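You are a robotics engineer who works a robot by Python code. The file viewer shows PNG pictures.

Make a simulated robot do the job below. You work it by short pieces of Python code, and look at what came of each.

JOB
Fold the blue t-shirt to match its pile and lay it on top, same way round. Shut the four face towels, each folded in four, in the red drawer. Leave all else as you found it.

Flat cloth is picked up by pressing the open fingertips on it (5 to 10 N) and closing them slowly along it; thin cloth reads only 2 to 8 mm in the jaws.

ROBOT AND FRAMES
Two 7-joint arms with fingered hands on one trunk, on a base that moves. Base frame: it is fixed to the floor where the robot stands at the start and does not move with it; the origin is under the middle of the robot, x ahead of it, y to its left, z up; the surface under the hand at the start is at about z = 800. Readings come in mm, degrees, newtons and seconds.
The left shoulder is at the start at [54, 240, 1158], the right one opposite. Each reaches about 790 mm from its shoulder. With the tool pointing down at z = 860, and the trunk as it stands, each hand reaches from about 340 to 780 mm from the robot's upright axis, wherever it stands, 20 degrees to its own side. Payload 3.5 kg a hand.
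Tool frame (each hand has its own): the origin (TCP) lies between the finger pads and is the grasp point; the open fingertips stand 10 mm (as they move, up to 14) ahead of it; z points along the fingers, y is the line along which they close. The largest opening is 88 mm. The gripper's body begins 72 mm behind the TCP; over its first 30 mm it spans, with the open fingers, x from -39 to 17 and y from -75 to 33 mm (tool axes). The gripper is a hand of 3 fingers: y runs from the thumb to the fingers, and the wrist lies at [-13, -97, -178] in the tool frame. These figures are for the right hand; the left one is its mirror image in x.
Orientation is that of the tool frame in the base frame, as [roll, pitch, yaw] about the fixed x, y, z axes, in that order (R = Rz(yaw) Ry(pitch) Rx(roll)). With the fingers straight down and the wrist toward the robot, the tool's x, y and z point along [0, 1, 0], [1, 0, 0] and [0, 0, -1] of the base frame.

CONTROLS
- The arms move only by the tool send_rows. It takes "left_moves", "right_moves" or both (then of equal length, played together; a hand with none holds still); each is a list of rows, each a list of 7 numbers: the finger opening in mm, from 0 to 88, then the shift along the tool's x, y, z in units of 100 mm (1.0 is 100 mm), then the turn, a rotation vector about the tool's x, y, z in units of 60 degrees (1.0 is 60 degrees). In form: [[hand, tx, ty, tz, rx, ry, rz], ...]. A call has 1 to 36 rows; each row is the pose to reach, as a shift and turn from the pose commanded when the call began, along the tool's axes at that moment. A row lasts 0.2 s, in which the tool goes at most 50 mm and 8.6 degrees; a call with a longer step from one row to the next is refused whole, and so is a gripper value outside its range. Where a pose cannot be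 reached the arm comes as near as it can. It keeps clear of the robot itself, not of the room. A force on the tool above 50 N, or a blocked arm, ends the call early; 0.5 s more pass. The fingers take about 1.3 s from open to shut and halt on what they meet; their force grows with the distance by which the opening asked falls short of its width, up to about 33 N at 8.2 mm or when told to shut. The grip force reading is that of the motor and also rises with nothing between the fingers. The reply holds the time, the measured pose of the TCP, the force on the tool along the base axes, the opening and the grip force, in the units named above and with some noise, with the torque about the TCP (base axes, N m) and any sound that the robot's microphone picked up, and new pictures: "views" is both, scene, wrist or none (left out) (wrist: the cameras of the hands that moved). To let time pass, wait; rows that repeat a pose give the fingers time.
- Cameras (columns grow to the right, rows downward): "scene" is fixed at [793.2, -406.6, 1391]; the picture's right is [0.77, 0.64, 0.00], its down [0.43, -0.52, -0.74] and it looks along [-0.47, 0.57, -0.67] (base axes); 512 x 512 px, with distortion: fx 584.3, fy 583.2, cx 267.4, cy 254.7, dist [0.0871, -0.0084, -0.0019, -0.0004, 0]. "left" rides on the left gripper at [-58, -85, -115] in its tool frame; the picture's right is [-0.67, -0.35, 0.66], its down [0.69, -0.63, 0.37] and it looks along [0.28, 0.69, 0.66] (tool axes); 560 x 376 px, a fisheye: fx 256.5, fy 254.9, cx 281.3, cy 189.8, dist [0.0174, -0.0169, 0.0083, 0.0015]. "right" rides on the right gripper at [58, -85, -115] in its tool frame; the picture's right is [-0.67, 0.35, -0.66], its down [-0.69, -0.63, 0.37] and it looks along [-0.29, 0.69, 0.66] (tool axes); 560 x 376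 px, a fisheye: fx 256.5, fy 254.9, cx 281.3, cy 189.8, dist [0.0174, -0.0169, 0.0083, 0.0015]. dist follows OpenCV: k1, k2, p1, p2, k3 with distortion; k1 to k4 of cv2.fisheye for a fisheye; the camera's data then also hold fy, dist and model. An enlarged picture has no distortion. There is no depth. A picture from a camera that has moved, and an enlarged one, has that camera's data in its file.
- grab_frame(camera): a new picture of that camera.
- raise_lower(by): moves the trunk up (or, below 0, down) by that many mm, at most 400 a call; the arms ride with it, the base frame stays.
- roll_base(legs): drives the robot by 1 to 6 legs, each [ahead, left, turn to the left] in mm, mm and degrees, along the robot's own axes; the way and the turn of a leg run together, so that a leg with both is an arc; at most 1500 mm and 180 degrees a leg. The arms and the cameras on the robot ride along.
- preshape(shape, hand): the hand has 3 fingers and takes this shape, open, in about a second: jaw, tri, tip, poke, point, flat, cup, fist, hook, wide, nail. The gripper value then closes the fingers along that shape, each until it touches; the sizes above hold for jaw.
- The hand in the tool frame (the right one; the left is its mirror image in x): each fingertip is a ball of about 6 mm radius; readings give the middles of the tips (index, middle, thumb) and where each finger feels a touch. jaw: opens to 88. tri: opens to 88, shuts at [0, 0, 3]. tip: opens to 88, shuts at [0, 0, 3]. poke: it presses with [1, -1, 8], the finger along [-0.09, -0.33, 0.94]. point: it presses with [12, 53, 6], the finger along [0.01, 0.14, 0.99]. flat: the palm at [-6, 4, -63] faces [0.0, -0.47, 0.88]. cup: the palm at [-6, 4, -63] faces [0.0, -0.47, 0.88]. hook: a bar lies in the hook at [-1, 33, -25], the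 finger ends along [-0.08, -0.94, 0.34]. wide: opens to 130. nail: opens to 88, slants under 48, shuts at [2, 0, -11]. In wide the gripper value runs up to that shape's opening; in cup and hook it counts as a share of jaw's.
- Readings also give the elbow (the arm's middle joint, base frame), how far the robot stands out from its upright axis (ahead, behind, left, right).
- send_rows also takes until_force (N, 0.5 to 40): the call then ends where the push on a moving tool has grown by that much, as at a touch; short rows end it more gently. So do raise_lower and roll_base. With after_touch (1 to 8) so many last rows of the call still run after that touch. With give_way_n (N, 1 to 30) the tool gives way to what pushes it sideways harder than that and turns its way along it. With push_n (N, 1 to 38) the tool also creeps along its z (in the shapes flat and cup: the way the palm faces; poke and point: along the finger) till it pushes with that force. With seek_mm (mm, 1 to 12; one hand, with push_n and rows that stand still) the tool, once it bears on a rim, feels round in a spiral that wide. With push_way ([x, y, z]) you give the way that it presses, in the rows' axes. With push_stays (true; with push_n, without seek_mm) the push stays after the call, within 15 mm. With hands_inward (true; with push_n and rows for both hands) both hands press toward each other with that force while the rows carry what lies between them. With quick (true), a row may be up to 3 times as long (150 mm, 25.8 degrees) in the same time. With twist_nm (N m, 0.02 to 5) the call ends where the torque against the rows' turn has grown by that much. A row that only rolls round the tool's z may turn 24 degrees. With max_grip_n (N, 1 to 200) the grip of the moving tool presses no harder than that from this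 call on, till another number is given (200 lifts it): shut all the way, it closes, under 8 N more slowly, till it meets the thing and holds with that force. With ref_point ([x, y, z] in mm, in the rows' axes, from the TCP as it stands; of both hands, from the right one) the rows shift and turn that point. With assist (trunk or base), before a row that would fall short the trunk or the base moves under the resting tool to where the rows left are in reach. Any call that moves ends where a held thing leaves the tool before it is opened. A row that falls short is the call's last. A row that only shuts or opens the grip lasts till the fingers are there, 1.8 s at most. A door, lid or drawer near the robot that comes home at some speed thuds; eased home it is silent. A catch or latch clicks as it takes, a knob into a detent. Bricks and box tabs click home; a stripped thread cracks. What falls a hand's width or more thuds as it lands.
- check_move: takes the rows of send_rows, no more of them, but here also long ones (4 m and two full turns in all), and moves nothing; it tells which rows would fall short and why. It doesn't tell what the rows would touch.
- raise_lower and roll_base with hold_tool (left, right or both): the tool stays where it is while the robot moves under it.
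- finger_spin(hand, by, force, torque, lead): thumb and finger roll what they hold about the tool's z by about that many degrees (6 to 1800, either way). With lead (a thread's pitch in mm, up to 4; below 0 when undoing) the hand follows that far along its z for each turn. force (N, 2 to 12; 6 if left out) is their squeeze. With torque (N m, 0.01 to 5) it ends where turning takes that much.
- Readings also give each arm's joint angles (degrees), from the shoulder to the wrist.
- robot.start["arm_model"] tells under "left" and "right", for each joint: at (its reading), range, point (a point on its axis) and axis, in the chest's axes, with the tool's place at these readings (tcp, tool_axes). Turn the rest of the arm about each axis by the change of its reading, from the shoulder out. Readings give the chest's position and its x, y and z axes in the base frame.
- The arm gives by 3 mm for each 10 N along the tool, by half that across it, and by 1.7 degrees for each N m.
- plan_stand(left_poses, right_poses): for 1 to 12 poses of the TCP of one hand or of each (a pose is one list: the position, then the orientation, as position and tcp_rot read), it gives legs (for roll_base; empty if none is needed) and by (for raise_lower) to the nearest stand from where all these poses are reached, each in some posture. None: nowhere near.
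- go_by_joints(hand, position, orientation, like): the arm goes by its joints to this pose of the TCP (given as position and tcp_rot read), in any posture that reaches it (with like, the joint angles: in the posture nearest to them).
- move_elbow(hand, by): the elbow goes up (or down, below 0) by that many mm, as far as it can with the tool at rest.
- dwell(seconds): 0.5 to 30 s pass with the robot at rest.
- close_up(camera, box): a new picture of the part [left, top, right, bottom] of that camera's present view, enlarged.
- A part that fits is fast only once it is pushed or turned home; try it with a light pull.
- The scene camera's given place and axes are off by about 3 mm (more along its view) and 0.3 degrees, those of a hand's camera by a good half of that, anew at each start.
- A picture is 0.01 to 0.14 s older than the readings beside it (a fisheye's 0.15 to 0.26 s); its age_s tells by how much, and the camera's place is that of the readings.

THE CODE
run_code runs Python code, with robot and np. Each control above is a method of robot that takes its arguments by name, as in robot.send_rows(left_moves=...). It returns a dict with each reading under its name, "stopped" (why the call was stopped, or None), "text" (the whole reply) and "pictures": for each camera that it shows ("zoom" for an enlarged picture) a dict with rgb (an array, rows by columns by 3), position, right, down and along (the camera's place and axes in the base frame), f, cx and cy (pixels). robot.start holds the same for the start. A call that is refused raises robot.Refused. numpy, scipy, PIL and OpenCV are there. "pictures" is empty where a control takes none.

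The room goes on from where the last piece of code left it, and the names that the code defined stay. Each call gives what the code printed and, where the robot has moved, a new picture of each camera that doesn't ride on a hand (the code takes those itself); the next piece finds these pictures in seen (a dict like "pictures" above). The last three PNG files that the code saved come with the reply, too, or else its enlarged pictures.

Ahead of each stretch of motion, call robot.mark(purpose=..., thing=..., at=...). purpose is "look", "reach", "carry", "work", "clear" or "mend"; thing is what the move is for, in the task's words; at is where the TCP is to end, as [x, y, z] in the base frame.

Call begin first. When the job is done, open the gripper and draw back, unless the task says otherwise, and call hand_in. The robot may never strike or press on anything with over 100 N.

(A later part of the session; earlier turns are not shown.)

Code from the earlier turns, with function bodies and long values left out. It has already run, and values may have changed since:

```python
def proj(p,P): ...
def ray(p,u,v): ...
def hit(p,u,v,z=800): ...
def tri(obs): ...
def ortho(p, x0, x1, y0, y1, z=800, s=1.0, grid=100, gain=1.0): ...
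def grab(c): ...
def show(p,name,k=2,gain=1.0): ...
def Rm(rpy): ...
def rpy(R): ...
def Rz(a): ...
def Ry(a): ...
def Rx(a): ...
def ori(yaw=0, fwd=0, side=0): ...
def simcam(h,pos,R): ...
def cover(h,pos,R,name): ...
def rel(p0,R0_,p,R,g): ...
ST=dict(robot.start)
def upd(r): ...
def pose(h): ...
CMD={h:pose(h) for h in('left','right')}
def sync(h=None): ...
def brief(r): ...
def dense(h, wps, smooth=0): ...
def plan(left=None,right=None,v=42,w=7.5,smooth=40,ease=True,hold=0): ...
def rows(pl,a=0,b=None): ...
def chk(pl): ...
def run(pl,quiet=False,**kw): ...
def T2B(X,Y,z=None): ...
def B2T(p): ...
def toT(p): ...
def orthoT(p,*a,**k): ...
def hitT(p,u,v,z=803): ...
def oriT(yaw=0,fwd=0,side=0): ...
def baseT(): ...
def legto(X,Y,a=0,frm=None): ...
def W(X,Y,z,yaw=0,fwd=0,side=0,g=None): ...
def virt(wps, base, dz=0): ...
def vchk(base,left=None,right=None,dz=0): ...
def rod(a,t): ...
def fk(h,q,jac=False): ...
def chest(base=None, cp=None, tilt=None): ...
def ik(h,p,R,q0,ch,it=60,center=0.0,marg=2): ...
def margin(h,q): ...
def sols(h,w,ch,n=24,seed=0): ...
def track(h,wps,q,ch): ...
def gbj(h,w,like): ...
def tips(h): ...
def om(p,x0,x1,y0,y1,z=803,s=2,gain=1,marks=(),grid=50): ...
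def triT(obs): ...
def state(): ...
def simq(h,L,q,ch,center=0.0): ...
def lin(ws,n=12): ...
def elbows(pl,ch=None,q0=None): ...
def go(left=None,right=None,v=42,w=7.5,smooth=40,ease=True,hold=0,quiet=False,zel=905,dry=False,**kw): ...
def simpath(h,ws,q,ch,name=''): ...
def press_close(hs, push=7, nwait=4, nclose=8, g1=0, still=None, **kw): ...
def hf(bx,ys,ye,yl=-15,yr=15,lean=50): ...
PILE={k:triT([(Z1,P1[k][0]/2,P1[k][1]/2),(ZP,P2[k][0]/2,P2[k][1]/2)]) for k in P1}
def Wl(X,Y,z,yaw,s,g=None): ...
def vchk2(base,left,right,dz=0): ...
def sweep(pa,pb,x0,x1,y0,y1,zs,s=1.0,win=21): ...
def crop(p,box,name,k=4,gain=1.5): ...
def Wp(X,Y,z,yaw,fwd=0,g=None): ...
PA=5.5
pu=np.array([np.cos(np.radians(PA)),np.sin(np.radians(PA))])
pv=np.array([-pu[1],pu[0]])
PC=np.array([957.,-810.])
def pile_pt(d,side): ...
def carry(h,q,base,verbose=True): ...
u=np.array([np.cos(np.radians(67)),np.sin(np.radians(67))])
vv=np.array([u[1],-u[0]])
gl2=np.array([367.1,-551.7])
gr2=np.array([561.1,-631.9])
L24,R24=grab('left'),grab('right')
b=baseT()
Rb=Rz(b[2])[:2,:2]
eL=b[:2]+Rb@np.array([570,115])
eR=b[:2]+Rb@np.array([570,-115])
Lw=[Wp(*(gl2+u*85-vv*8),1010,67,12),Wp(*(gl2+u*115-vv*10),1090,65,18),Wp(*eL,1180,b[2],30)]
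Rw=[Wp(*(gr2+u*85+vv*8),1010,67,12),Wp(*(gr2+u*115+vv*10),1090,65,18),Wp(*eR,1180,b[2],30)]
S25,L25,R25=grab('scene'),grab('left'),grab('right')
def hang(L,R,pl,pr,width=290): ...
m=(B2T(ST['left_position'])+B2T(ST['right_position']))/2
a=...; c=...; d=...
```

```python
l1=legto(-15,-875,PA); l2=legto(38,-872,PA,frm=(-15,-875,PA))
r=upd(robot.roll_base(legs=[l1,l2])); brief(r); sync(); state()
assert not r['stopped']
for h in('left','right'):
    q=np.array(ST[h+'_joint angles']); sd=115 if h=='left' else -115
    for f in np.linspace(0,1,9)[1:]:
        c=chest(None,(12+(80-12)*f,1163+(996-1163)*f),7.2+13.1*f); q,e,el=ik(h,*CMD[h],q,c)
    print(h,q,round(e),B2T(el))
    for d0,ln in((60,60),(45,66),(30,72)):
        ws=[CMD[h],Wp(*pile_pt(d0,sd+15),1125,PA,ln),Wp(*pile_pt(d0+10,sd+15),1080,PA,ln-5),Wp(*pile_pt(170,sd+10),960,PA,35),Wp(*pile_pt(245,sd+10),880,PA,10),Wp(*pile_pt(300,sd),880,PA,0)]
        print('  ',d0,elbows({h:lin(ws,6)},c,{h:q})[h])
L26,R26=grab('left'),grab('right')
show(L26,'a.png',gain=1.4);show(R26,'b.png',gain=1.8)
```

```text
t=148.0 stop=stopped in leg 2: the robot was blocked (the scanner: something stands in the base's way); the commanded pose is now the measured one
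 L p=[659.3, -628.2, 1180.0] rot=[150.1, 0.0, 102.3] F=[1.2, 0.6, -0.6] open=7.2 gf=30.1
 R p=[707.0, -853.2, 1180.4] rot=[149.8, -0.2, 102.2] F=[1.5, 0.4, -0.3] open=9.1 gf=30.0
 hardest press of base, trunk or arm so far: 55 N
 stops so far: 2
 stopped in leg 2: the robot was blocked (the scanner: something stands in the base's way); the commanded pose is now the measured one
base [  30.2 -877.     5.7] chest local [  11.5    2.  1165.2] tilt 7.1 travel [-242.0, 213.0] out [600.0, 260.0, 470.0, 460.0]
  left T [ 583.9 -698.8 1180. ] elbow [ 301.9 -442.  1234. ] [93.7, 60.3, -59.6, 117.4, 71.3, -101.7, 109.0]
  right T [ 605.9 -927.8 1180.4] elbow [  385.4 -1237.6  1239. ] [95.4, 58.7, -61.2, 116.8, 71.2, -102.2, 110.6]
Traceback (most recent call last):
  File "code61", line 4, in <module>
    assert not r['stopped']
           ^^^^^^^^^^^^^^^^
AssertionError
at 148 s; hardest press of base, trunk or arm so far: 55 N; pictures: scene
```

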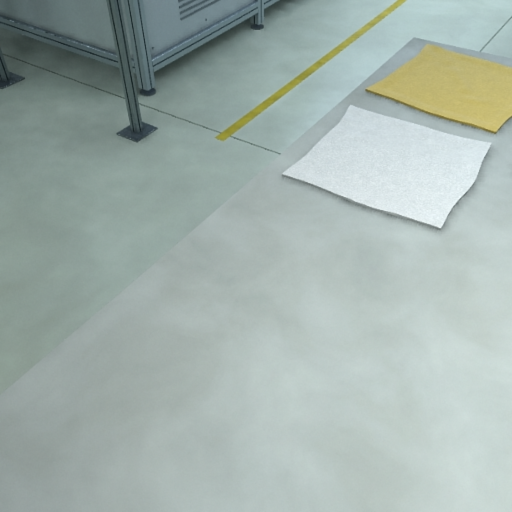

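```python
for by,cx,cz,tl in ((-150,80,996,20.3),(-175,108,958,27)):
  for h in('left','right'):
    q=np.array(ST[h+'_joint angles']); sd=115 if h=='left' else -115
    for f in np.linspace(0,1,9)[1:]:
        c=chest(None,(12+(cx-12)*f,1163+(cz-1163)*f),7.2+(tl-7.2)*f); q,e,el=ik(h,*CMD[h],q,c)
    print(by,h,q,round(e),B2T(el))
    for d0,ln in ((60,60),(45,66),(30,72)):
        ws=[CMD[h],Wp(*pile_pt(d0,sd+15),1115,PA,ln),Wp(*pile_pt(d0+10,sd+15),1070,PA,ln-5),Wp(*pile_pt(170,sd+10),960,PA,35),Wp(*pile_pt(245,sd+10),880,PA,10),Wp(*pile_pt(300,sd),880,PA,0)]
        print('  ',d0,elbows({h:lin(ws,6)},c,{h:q})[h])
L26,R26=grab('left'),grab('right')
show(L26,'a.png',gain=1.4);show(R26,'b.png',gain=1.8)
```

```text
-150 left [ 127.7   64.   -50.1  108.4  102.4 -121.9  106.8] 0 [ 355.2 -460.9 1142.6]
   60 {'zmin': 963, 'last': array([ 410., -483.,  979.]), 'err': 0, 'marg': 39, 'wrist': 1038, 'q': array([  95.,   49.,  -52.,  101.,   90., -113.,  102.])}
   45 {'zmin': 958, 'last': array([ 411., -484.,  974.]), 'err': 0, 'marg': 39, 'wrist': 1038, 'q': array([  94.,   48.,  -51.,  101.,   90., -114.,  102.])}
   30 {'zmin': 946, 'last': array([ 411., -488.,  961.]), 'err': 0, 'marg': 34, 'wrist': 1038, 'q': array([  91.,   46.,  -47.,  101.,   89., -117.,  102.])}
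-150 right [ 129.1   62.1  -51.6  107.9  102.2 -122.4  108.8] 0 [  433.8 -1209.9  1147.4]
   60 {'zmin': 973, 'last': array([  464., -1231.,   990.]), 'err': 0, 'marg': 39, 'wrist': 1038, 'q': array([  93.,   58.,  -53.,  105.,   91., -106.,   97.])}
   45 {'zmin': 970, 'last': array([  464., -1231.,   987.]), 'err': 0, 'marg': 39, 'wrist': 1038, 'q': array([  93.,   58.,  -52.,  105.,   91., -107.,   97.])}
   30 {'zmin': 962, 'last': array([  464., -1229.,   979.]), 'err': 0, 'marg': 38, 'wrist': 1038, 'q': array([  91.,   56.,  -49.,  105.,   91., -109.,   97.])}
-175 left [ 141.2   64.   -49.5  104.8  111.  -130.4  109.3] 0 [ 377.1 -470.  1122.1]
   60 {'zmin': 929, 'last': array([ 438., -478.,  953.]), 'err': 0, 'marg': 38, 'wrist': 1038, 'q': array([ 104.,   52.,  -48.,  106.,  100., -123.,  110.])}
   45 {'zmin': 925, 'last': array([ 439., -480.,  948.]), 'err': 0, 'marg': 38, 'wrist': 1038, 'q': array([ 103.,   51.,  -47.,  106.,  100., -125.,  110.])}
   30 {'zmin': 917, 'last': array([ 440., -482.,  941.]), 'err': 0, 'marg': 37, 'wrist': 1038, 'q': array([ 102.,   50.,  -45.,  106.,  100., -127.,  110.])}
-175 right [ 142.5   62.   -50.8  104.3  110.7 -130.7  111.1] 0 [  452.6 -1196.9  1126.9]
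   60 {'zmin': 939, 'last': array([  490., -1232.,   961.]), 'err': 0, 'marg': 34, 'wrist': 1038, 'q': array([ 102.,   61.,  -48.,  110.,  101., -117.,  104.])}
   45 {'zmin': 936, 'last': array([  490., -1231.,   958.]), 'err': 0, 'marg': 34, 'wrist': 1038, 'q': array([ 101.,   61.,  -47.,  110.,  101., -118.,  104.])}
   30 {'zmin': 931, 'last': array([  491., -1230.,   954.]), 'err': 0, 'marg': 35, 'wrist': 1038, 'q': array([ 100.,   60.,  -45.,  109.,  101., -119.,  104.])}
at 148 s; hardest press of base, trunk or arm so far: 55 N; pictures: a.png, b.png
```

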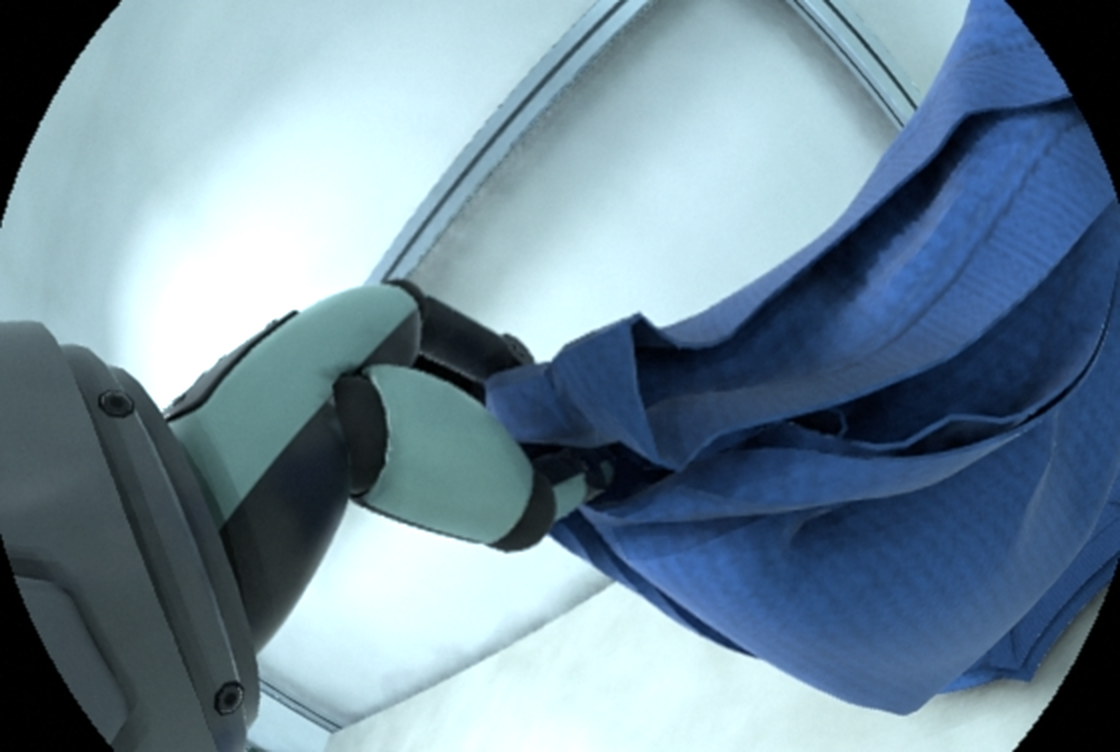

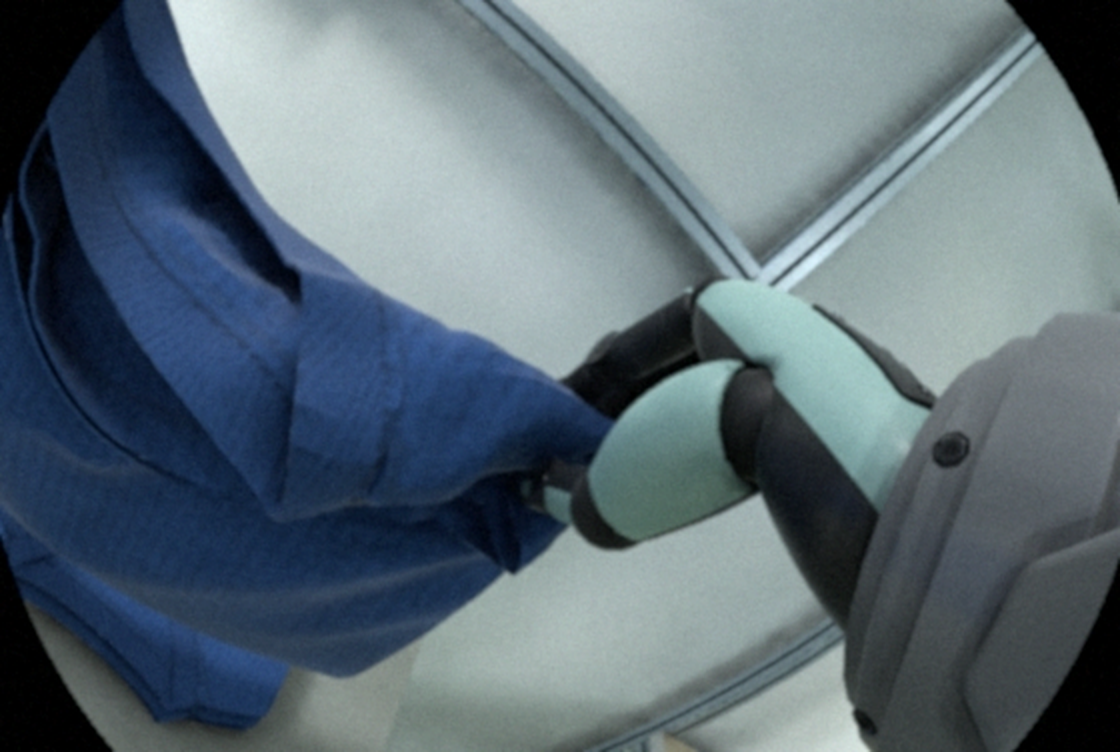

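```python
r=upd(robot.raise_lower(by=-150,hold_tool='both')); brief(r); sync(); state()
assert not r['stopped']
def laypath(dl,dr,ln):
    P=[(30,1130,ln,18),(40,1085,ln-4,18),(70,1050,ln-12,16),(130,1000,40,10),(195,942,24,4),(236,900,12,0),(246,884,8,0)]
    L=[Wp(*pile_pt(200,125),1165,PA,48)];R=[Wp(*pile_pt(200,-105),1165,PA,48)]
    for i,(d,z,l,s) in enumerate(P):
        k=max(0,1-i/4)
        L.append(Wp(*pile_pt(d+dl*k,115+s),z,PA,l)); R.append(Wp(*pile_pt(d+dr*k,-115+s),z,PA,l))
    return L,R
for dl,dr,ln in((-10,15,70),(0,20,68),(10,30,64)):
    pl=go(*laypath(dl,dr,ln),v=26,w=5,smooth=25,dry=True)
```

```text
t=151.0 stop=None
 L p=[659.7, -628.3, 1180.8] rot=[150.0, 0.0, 102.4] F=[0.5, 0.2, -1.3] open=7.2 gf=30.0
 R p=[707.0, -852.8, 1181.2] rot=[149.8, -0.2, 102.1] F=[0.4, -0.2, -0.5] open=9.1 gf=30.3
 hardest press of base, trunk or arm so far: 55 N
 stops so far: 2
base [  30.2 -877.     5.7] chest local [ 78.7   1.9 998.1] tilt 20.1 travel [-92.0, 363.0] out [600.0, 260.0, 450.0, 440.0]
  left T [ 584.3 -698.9 1180.8] elbow [ 351.1 -460.7 1148. ] [128.2, 64.0, -50.6, 108.6, 102.7, -122.1, 107.4]
  right T [ 605.9 -927.4 1181.2] elbow [  426.8 -1210.1  1152. ] [129.4, 62.3, -51.8, 108.1, 102.4, -122.3, 108.8]
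every row is in reach 28 rows
  left {'zmin': 973, 'last': array([ 415., -494.,  973.]), 'err': 0, 'marg': 29, 'wrist': 1047, 'q': array([  94.,   46.,  -52.,   93.,   76., -102.,   93.])}
  right {'zmin': 985, 'last': array([  467., -1217.,   985.]), 'err': 0, 'marg': 37, 'wrist': 1047, 'q': array([ 93.,  55., -54.,  97.,  78., -96.,  89.])}
every row is in reach 28 rows
  left {'zmin': 979, 'last': array([ 415., -492.,  979.]), 'err': 0, 'marg': 36, 'wrist': 1047, 'q': array([  95.,   47.,  -54.,   93.,   76., -101.,   93.])}
  right {'zmin': 987, 'last': array([  467., -1218.,   987.]), 'err': 0, 'marg': 37, 'wrist': 1047, 'q': array([ 93.,  55., -55.,  97.,  78., -95.,  89.])}
every row is in reach 27 rows
  left {'zmin': 982, 'last': array([ 415., -492.,  982.]), 'err': 0, 'marg': 36, 'wrist': 1047, 'q': array([  96.,   47.,  -55.,   93.,   76., -100.,   94.])}
  right {'zmin': 989, 'last': array([  467., -1218.,   989.]), 'err': 0, 'marg': 37, 'wrist': 1047, 'q': array([ 94.,  55., -55.,  97.,  78., -95.,  89.])}
at 151 s; hardest press of base, trunk or arm so far: 55 N; pictures: scene
```

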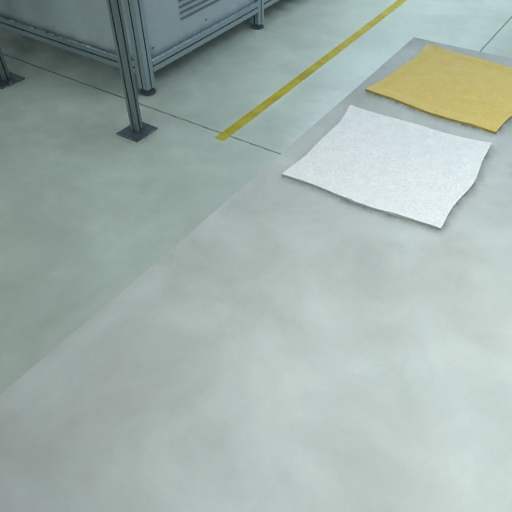

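```python
L,R=laypath(-8,15,68)
L0_=[Wp(*pile_pt(200,128),1182,PA,46),Wp(*pile_pt(85,133),1168,PA,62),Wp(*pile_pt(22,133),1138,PA,69)]
R0_=[Wp(*pile_pt(210,-102),1182,PA,46),Wp(*pile_pt(100,-97),1168,PA,62),Wp(*pile_pt(45,-97),1138,PA,69)]
r=go(L0_,R0_,v=26,w=5,smooth=40,hold=2)
L27,R27=grab('left'),grab('right')
assert not r['stopped'] and ST['left_opening']>4 and ST['right_opening']>4
r=go(L[2:],R[2:],v=22,w=5,smooth=25); state()
L28,R28=grab('left'),grab('right')
show(L28,'a.png',gain=1.4);show(R28,'b.png',gain=1.8); show(R27,'c.png',k=1.5,gain=1.6)
```

```text
t=156.1 stop=None
 L p=[997.4, -571.5, 1137.2] rot=[111.1, 0.2, 101.8] F=[-0.5, 0.1, -0.3] open=7.0 gf=30.0
 R p=[1018.6, -800.8, 1137.8] rot=[110.9, 0.1, 102.1] F=[0.4, -0.3, -1.1] open=9.1 gf=30.4
 left joints allow a turn about the tool's z of: [20.0, 0.0]
 right joints allow a turn about the tool's z of: [40.0, -60.0]
 hardest press of base, trunk or arm so far: 55 N
 stops so far: 2
t=160.3 stop=None
 L p=[774.5, -634.9, 883.6] rot=[171.7, -0.2, 102.0] F=[-0.1, 1.0, 2.2] open=5.3 gf=29.8
 R p=[824.6, -860.3, 884.5] rot=[171.9, -0.3, 102.1] F=[1.1, 0.8, 2.3] open=8.9 gf=29.9
 left joints allow a turn about the tool's z of: [120.0, -60.0]
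 right joints allow a turn about the tool's z of: [100.0, -120.0]
 hardest press of base, trunk or arm so far: 55 N
 stops so far: 2
base [  30.3 -877.     5.7] chest local [ 78.1   1.6 999.6] tilt 20.0 travel [-92.0, 363.0] out [720.0, 260.0, 420.0, 460.0]
  left T [ 697.6 -718.5  883.6] elbow [ 411.1 -490.7  975. ] [93.7, 46.4, -52.3, 95.0, 75.9, -102.9, 94.4]
  right T [ 721.9 -948.1  884.5] elbow [  462.8 -1220.2   992. ] [93.5, 55.7, -55.0, 97.7, 78.0, -95.0, 90.0]
at 160 s; hardest press of base, trunk or arm so far: 55 N; pictures: scene, a.png, b.png, c.png
```

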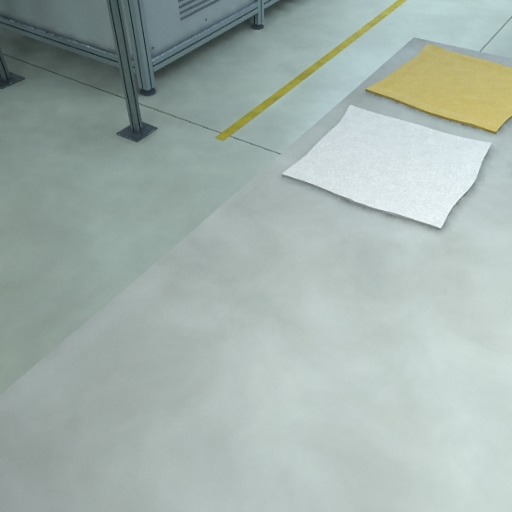

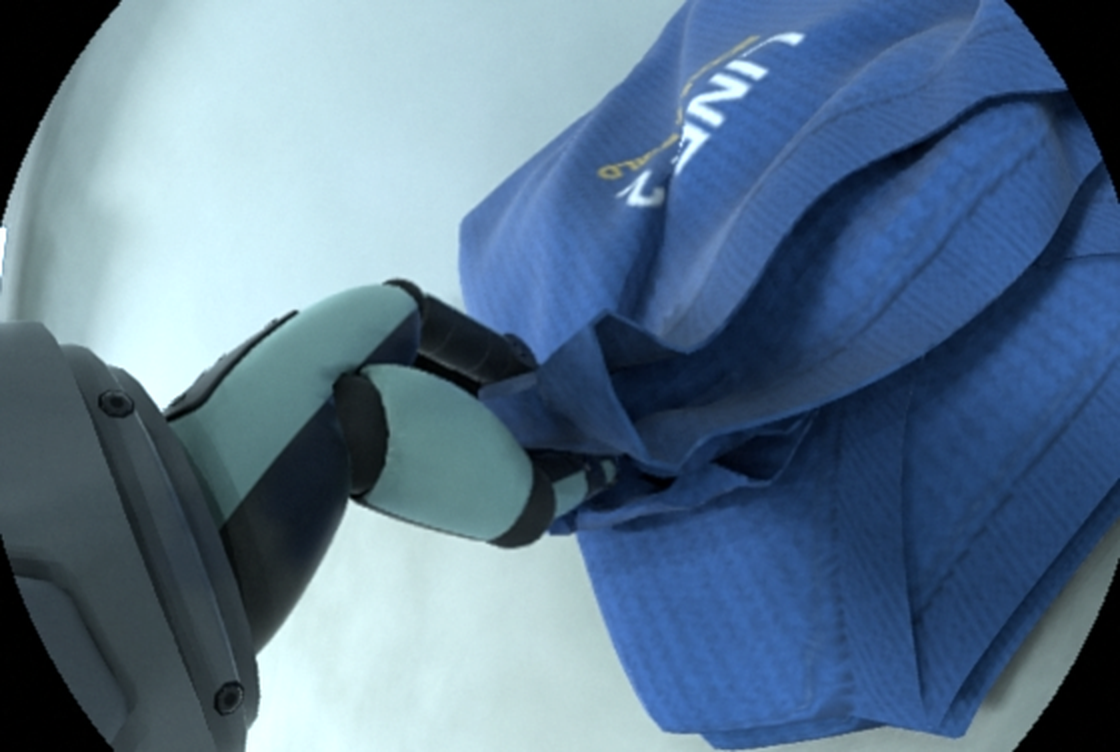

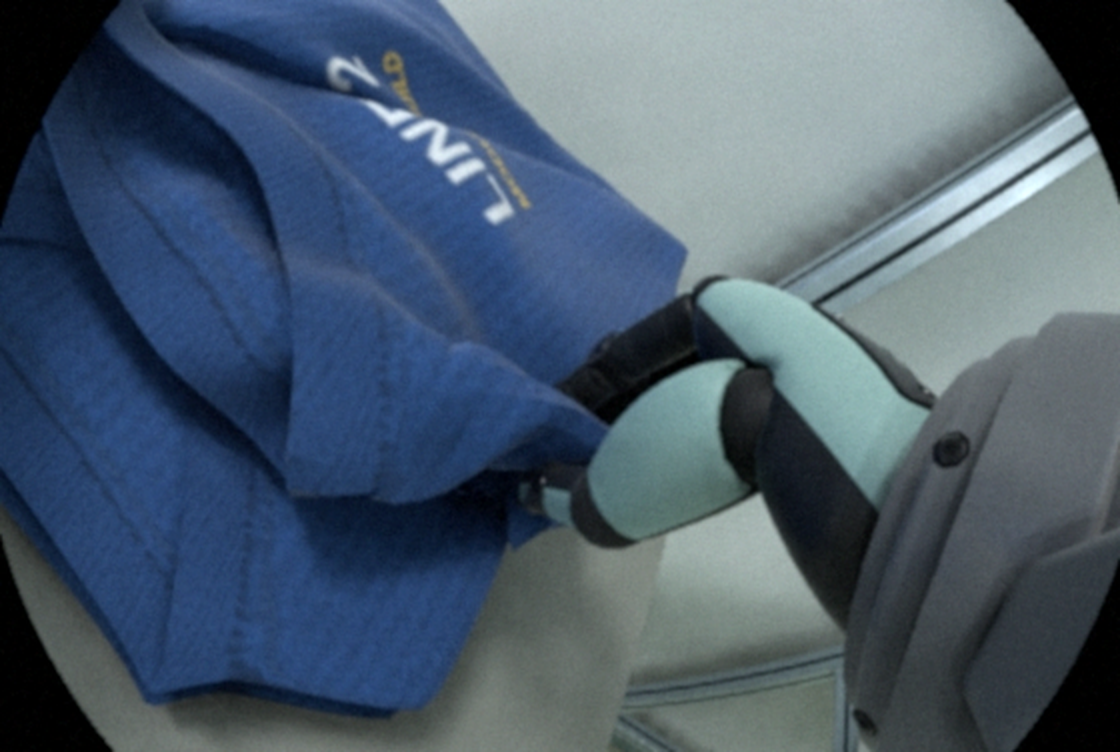

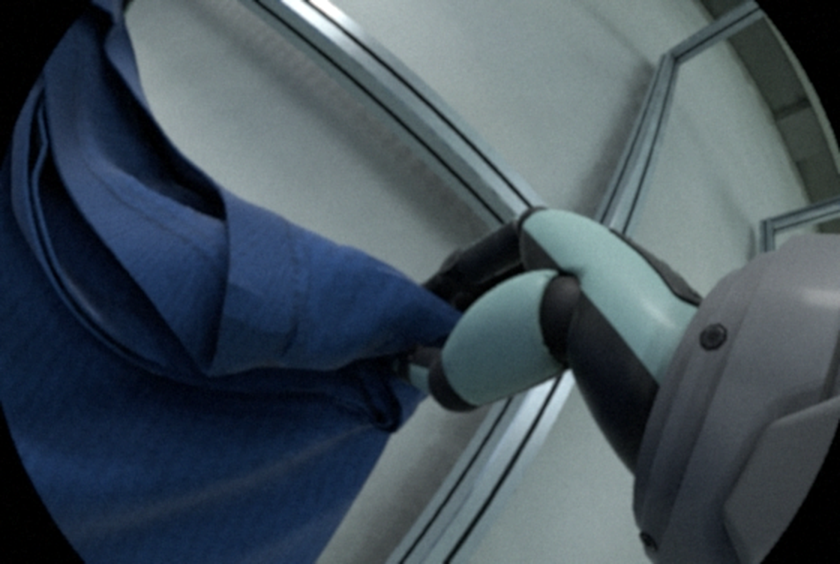

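```python
def pf(p): 
    q=np.array(p[:2])-PC; return [round(float(-q@pu)),round(float(q@pv)),round(float(p[2]))]
for z in (865,875,885,895): print(z,'far L',pf(hitT(L28,231,110,z)),'far R',pf(hitT(R28,344,126,z)))
print('pile nl',pf(hitT(L28,332,366,850)),'neckL',pf(hitT(L28,463,364,845)),'nr',pf(hitT(R28,214,353,850)),'neckR',pf(hitT(R28,77,351,845)))
for n,a,b_ in (('L',(800,40),(487,222)),('D',(600,172),(392,56)),('neckL',(670,470),(105,25))):
    X,e=triT([(L28,a[0]/2,a[1]/2),(R28,b_[0]/2,b_[1]/2)]); print(n,pf(X),e)
print('pile text',pf(PILE['L'][0]),pf(PILE['2'][0]),[ (k,pf(PILE[k][0])) for k in ('nl','nr','fl','fr','neckL','neckR')])
print('hands',pf(B2T(ST['left_position'])),pf(B2T(ST['right_position'])))
```

```text
865 far L [-118, 149, 865] far R [-111, -184, 865]
875 far L [-79, 142, 875] far R [-73, -173, 875]
885 far L [-40, 134, 885] far R [-35, -163, 885]
895 far L [-1, 126, 895] far R [2, -152, 895]
pile nl [321, 144, 850] neckL [356, 79, 845] nr [315, -130, 850] neckR [355, -67, 845]
L [180, -50, 894] [1.9, 1.9]
D [127, 44, 892] [2.0, 2.0]
neckL [257, 93, 881] [8.8, 8.8]
pile text [177, -51, 852] [153, 59, 854] [('nl', [304, 143, 844]), ('nr', [318, -129, 853]), ('fl', [-3, 138, 849]), ('fr', [15, -129, 862]), ('neckL', [352, 77, 840]), ('neckR', [344, -83, 829])]
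hands [249, 116, 884] [247, -115, 884]
at 160 s; hardest press of base, trunk or arm so far: 55 N; pictures: none, as the robot has not moved
```

```python
r=go([Wp(*pile_pt(260,120),874,PA,4)],[Wp(*pile_pt(260,-117),874,PA,4)],v=12,quiet=True)
robot.mark(purpose='clear',thing='the folded blue t-shirt',at=T2B(*pile_pt(300,-130),1010).tolist())
Lw=[Wp(*pile_pt(270,121),874,PA,3,30),Wp(*pile_pt(290,122),876,PA,2,66),Wp(*pile_pt(300,126),925,PA,0,66),Wp(*pile_pt(290,140),1010,PA,-12,66)]
Rw=[Wp(*pile_pt(270,-118),874,PA,3,30),Wp(*pile_pt(290,-119),876,PA,2,66),Wp(*pile_pt(300,-122),925,PA,0,66),Wp(*pile_pt(290,-130),1010,PA,-12,66)]
r=go(Lw,Rw,v=26,smooth=15); state()
L29,R29=grab('left'),grab('right')
om(L29,550,1050,-1060,-600,z=875,s=1.9,gain=1.3).save('a.png')
om(R29,550,1050,-1060,-600,z=875,s=1.9,gain=1.7).save('b.png')
show(L29,'c.png',gain=1.3)
```

```text
t=168.1 stop=None
 L p=[730.0, -619.4, 1010.4] rot=[-167.9, 0.0, 102.0] F=[0.0, 0.6, -0.1] open=64.6 gf=0.0
 R p=[787.9, -883.0, 1009.0] rot=[-167.9, 0.2, 101.8] F=[-0.7, 1.2, 1.1] open=66.7 gf=0.1
 left joints allow a turn about the tool's z of: [90.0, -70.0]
 right joints allow a turn about the tool's z of: [70.0, -90.0]
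 hardest press of base, trunk or arm so far: 55 N
 stops so far: 2
base [  30.3 -877.     5.7] chest local [ 78.4   1.8 999.4] tilt 20.0 travel [-92.0, 363.0] out [710.0, 260.0, 400.0, 430.0]
  left T [ 655.2 -698.1 1010.4] elbow [ 410.1 -508.7 1080. ] [114.6, 49.2, -53.7, 77.5, 120.3, -126.2, 95.0]
  right T [ 682.9 -966.5 1009. ] elbow [  462. -1192.  1088.] [115.1, 55.8, -57.8, 79.6, 121.3, -121.0, 89.6]
at 168 s; hardest press of base, trunk or arm so far: 55 N; pictures: scene, a.png, b.png, c.png
```

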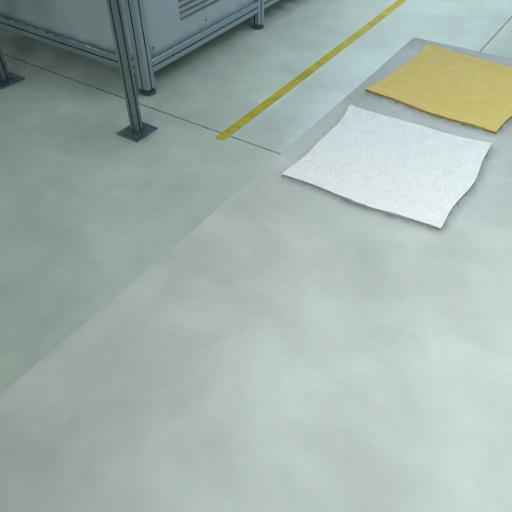

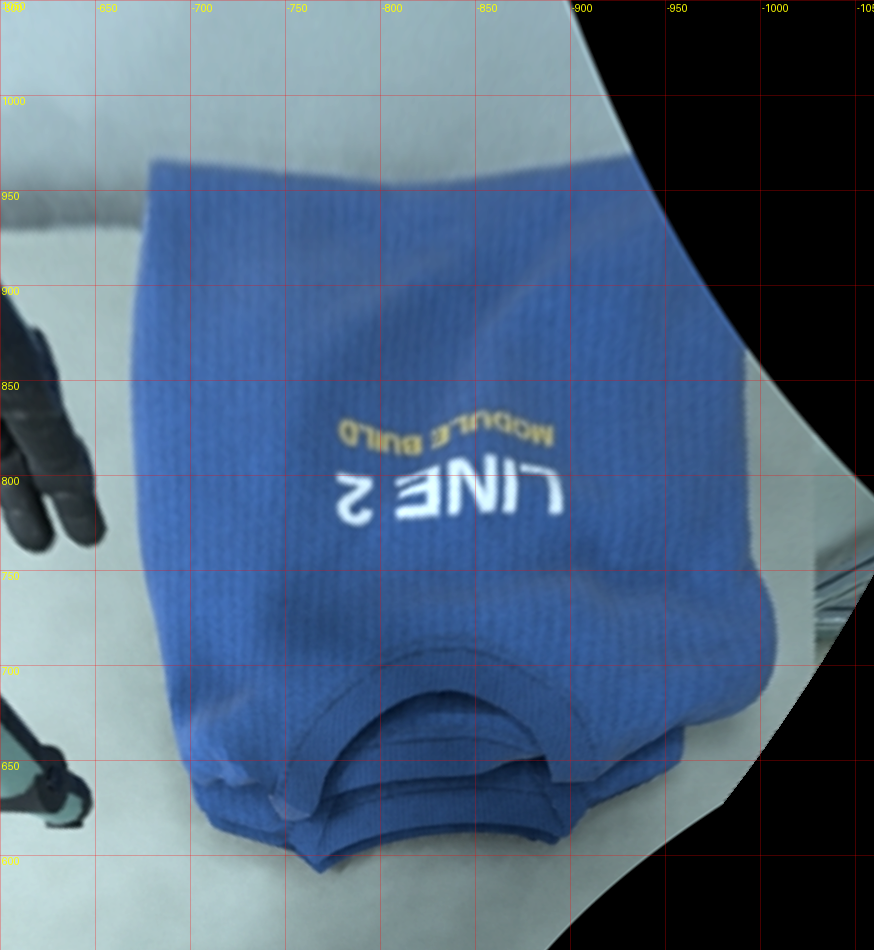

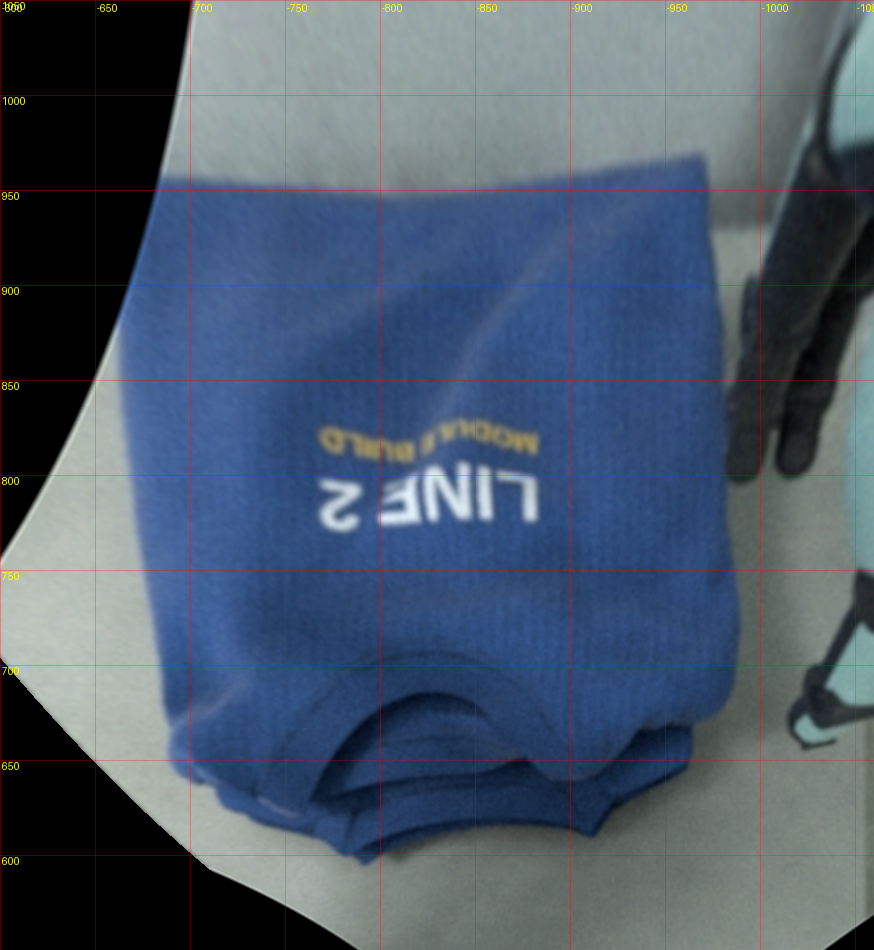

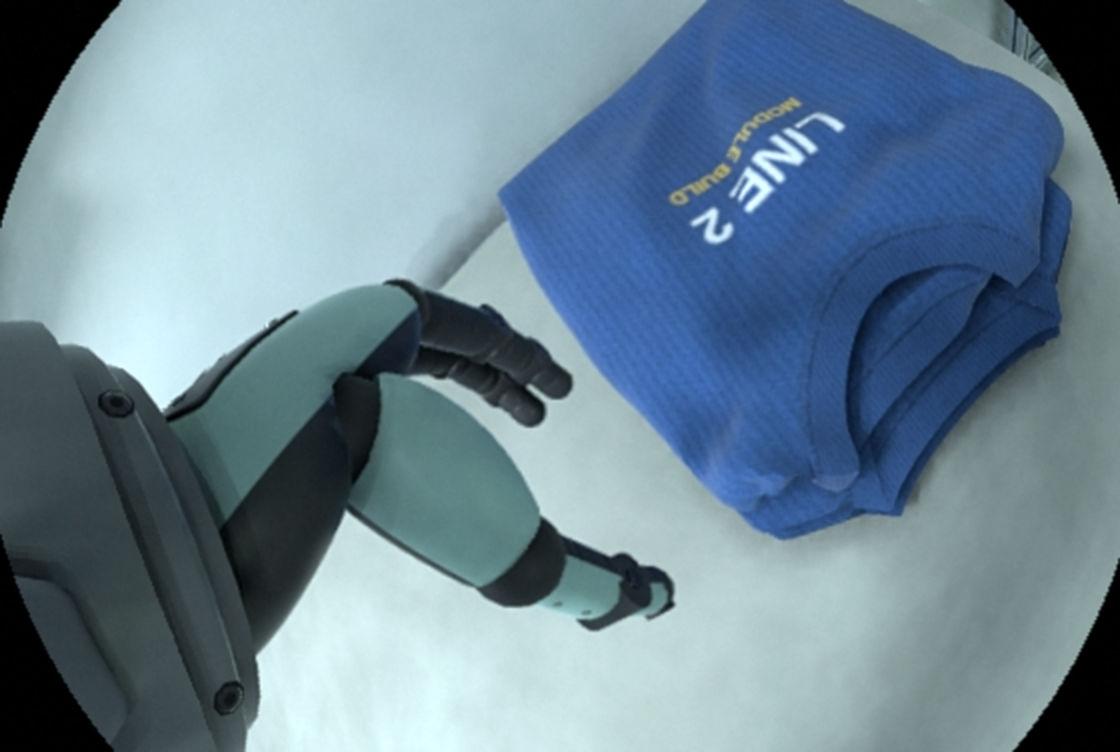

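```python
Za=robot.close_up(camera='left',box=[340,40,560,290])['pictures']['zoom']; show(Za,'a.png',k=1.8,gain=1.5)
Zb=robot.close_up(camera='right',box=[0,90,240,300])['pictures']['zoom']; show(Zb,'b.png',k=1.8,gain=2)
show(R29,'c.png',gain=1.8)
def frommap(p,u,v,x1=1050,y1=-600,s=1.9,z=875):
    P=T2B(x1-v/s,y1-u/s,z); a,b,_=proj(p,P); return (p,float(a),float(b))
for n,a,b_ in (('L',(564,512),(538,520)),('D',(343,433),(325,442)),('collar mid',(445,690),(430,694)),('neckL',(300,820),(290,818)),('neckR',(595,781),(580,778)),('pile neckL',(320,872),(363,864)),('pile neckR',(553,843),(595,836)),('pile nr',(680,765),(690,768))):
    X,e=triT([frommap(L29,*a),frommap(R29,*b_)]); print(n,pf(X),e)
```

```text
L [199, -57, 897] [1.1, 1.1]
D [147, 45, 892] [1.4, 1.4]
collar mid [276, 6, 888] [0.6, 0.6]
neckL [332, 84, 884] [0.8, 0.8]
neckR [326, -65, 888] [1.2, 1.2]
pile neckL [361, 76, 828] [1.0, 1.0]
pile neckR [357, -69, 829] [0.7, 0.7]
pile nr [323, -124, 866] [1.1, 1.1]
at 168 s; hardest press of base, trunk or arm so far: 55 N; pictures: a.png, b.png, c.png
```

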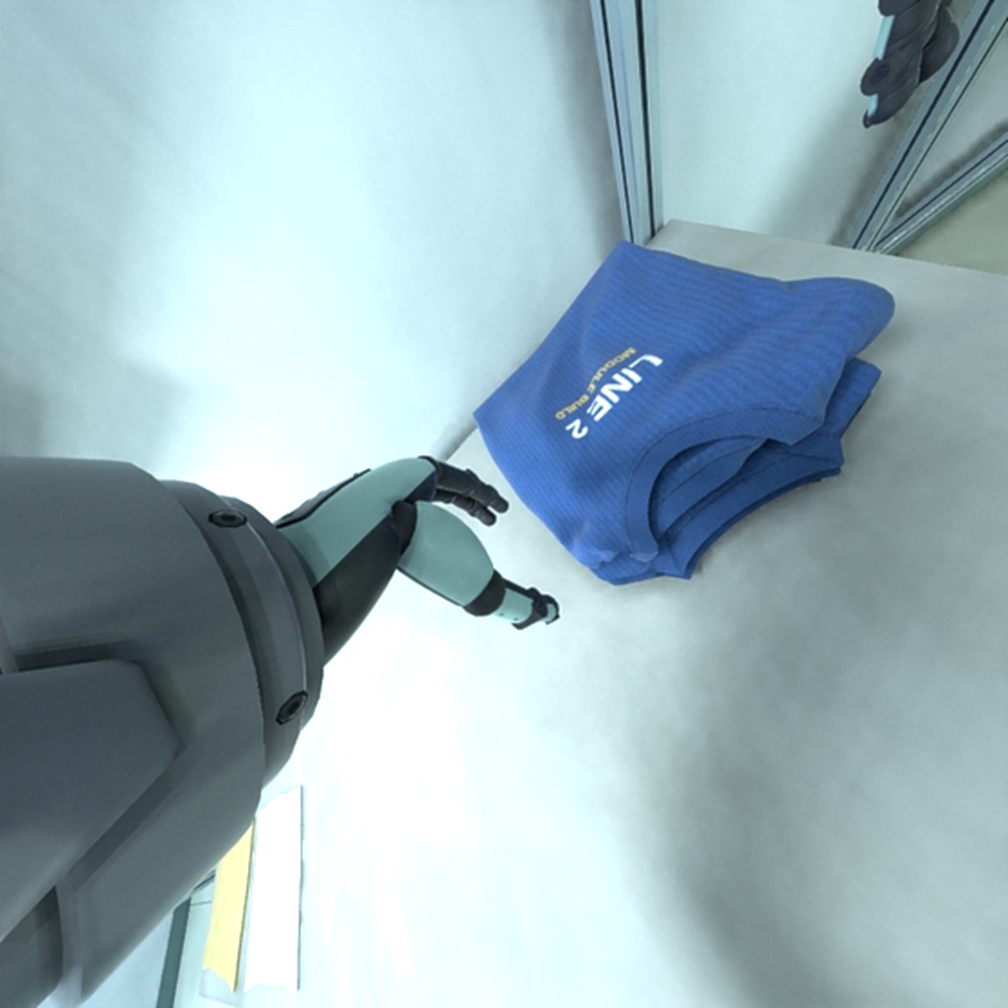

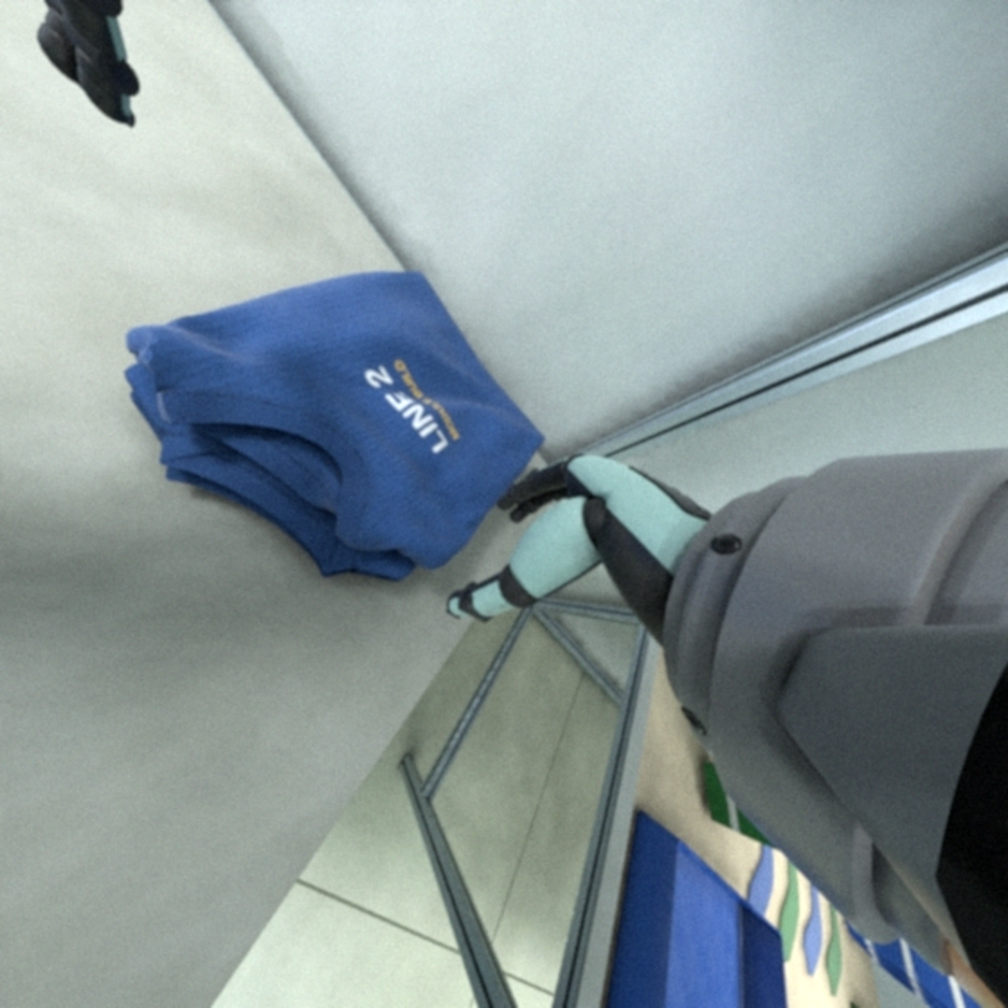

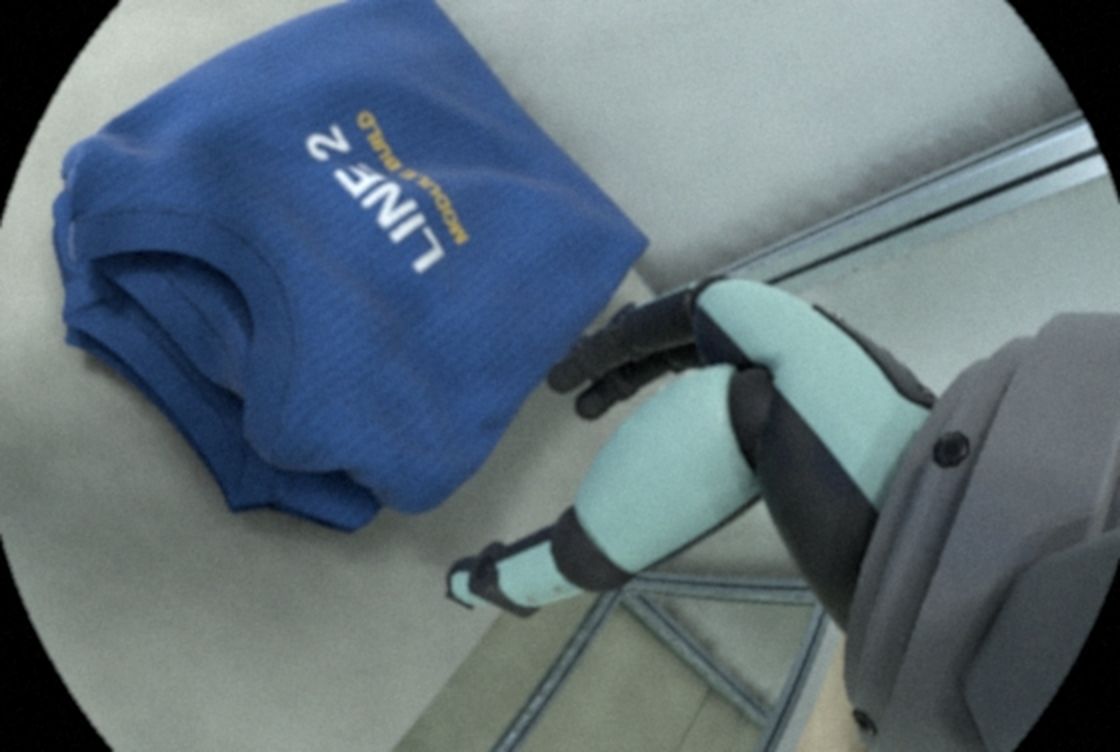

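```python
robot.mark(purpose='clear',thing='the folded blue t-shirt and its pile',at=T2B(540,-1000,1010).tolist())
r=upd(robot.roll_base(legs=[legto(-110,-870,2)])); brief(r); sync(); state()
L30,R30=grab('left'),grab('right')
Za=robot.close_up(camera='left',box=[270,0,450,180])['pictures']['zoom']; show(Za,'a.png',k=1.8,gain=1.5)
Zb=robot.close_up(camera='right',box=[90,0,270,180])['pictures']['zoom']; show(Zb,'b.png',k=1.8,gain=2)
show(R30,'c.png',gain=1.8)
```

```text
t=170.1 stop=None
 L p=[602.4, -667.6, 1009.7] rot=[-167.8, 0.0, 98.2] F=[-0.4, 1.2, 1.0] open=64.6 gf=0.1
 R p=[643.0, -934.1, 1008.3] rot=[-167.9, 0.2, 98.0] F=[2.4, 1.8, 1.3] open=66.7 gf=0.0
 hardest press of base, trunk or arm so far: 55 N
 stops so far: 2
base [-110.8 -864.6    1.6] chest local [ 76.4  -2.2 999.4] tilt 20.0 travel [-92.0, 362.0] out [710.0, 260.0, 400.0, 430.0]
  left T [ 523.  -731.5 1009.7] elbow [ 290.3 -526.2 1080. ] [114.5, 49.1, -53.7, 77.4, 120.2, -126.1, 94.9]
  right T [  533.1 -1000.9  1008.3] elbow [  297.8 -1211.5  1088. ] [115.1, 55.7, -57.8, 79.5, 121.2, -121.0, 89.5]
at 170 s; hardest press of base, trunk or arm so far: 55 N; pictures: scene, a.png, b.png, c.png
```

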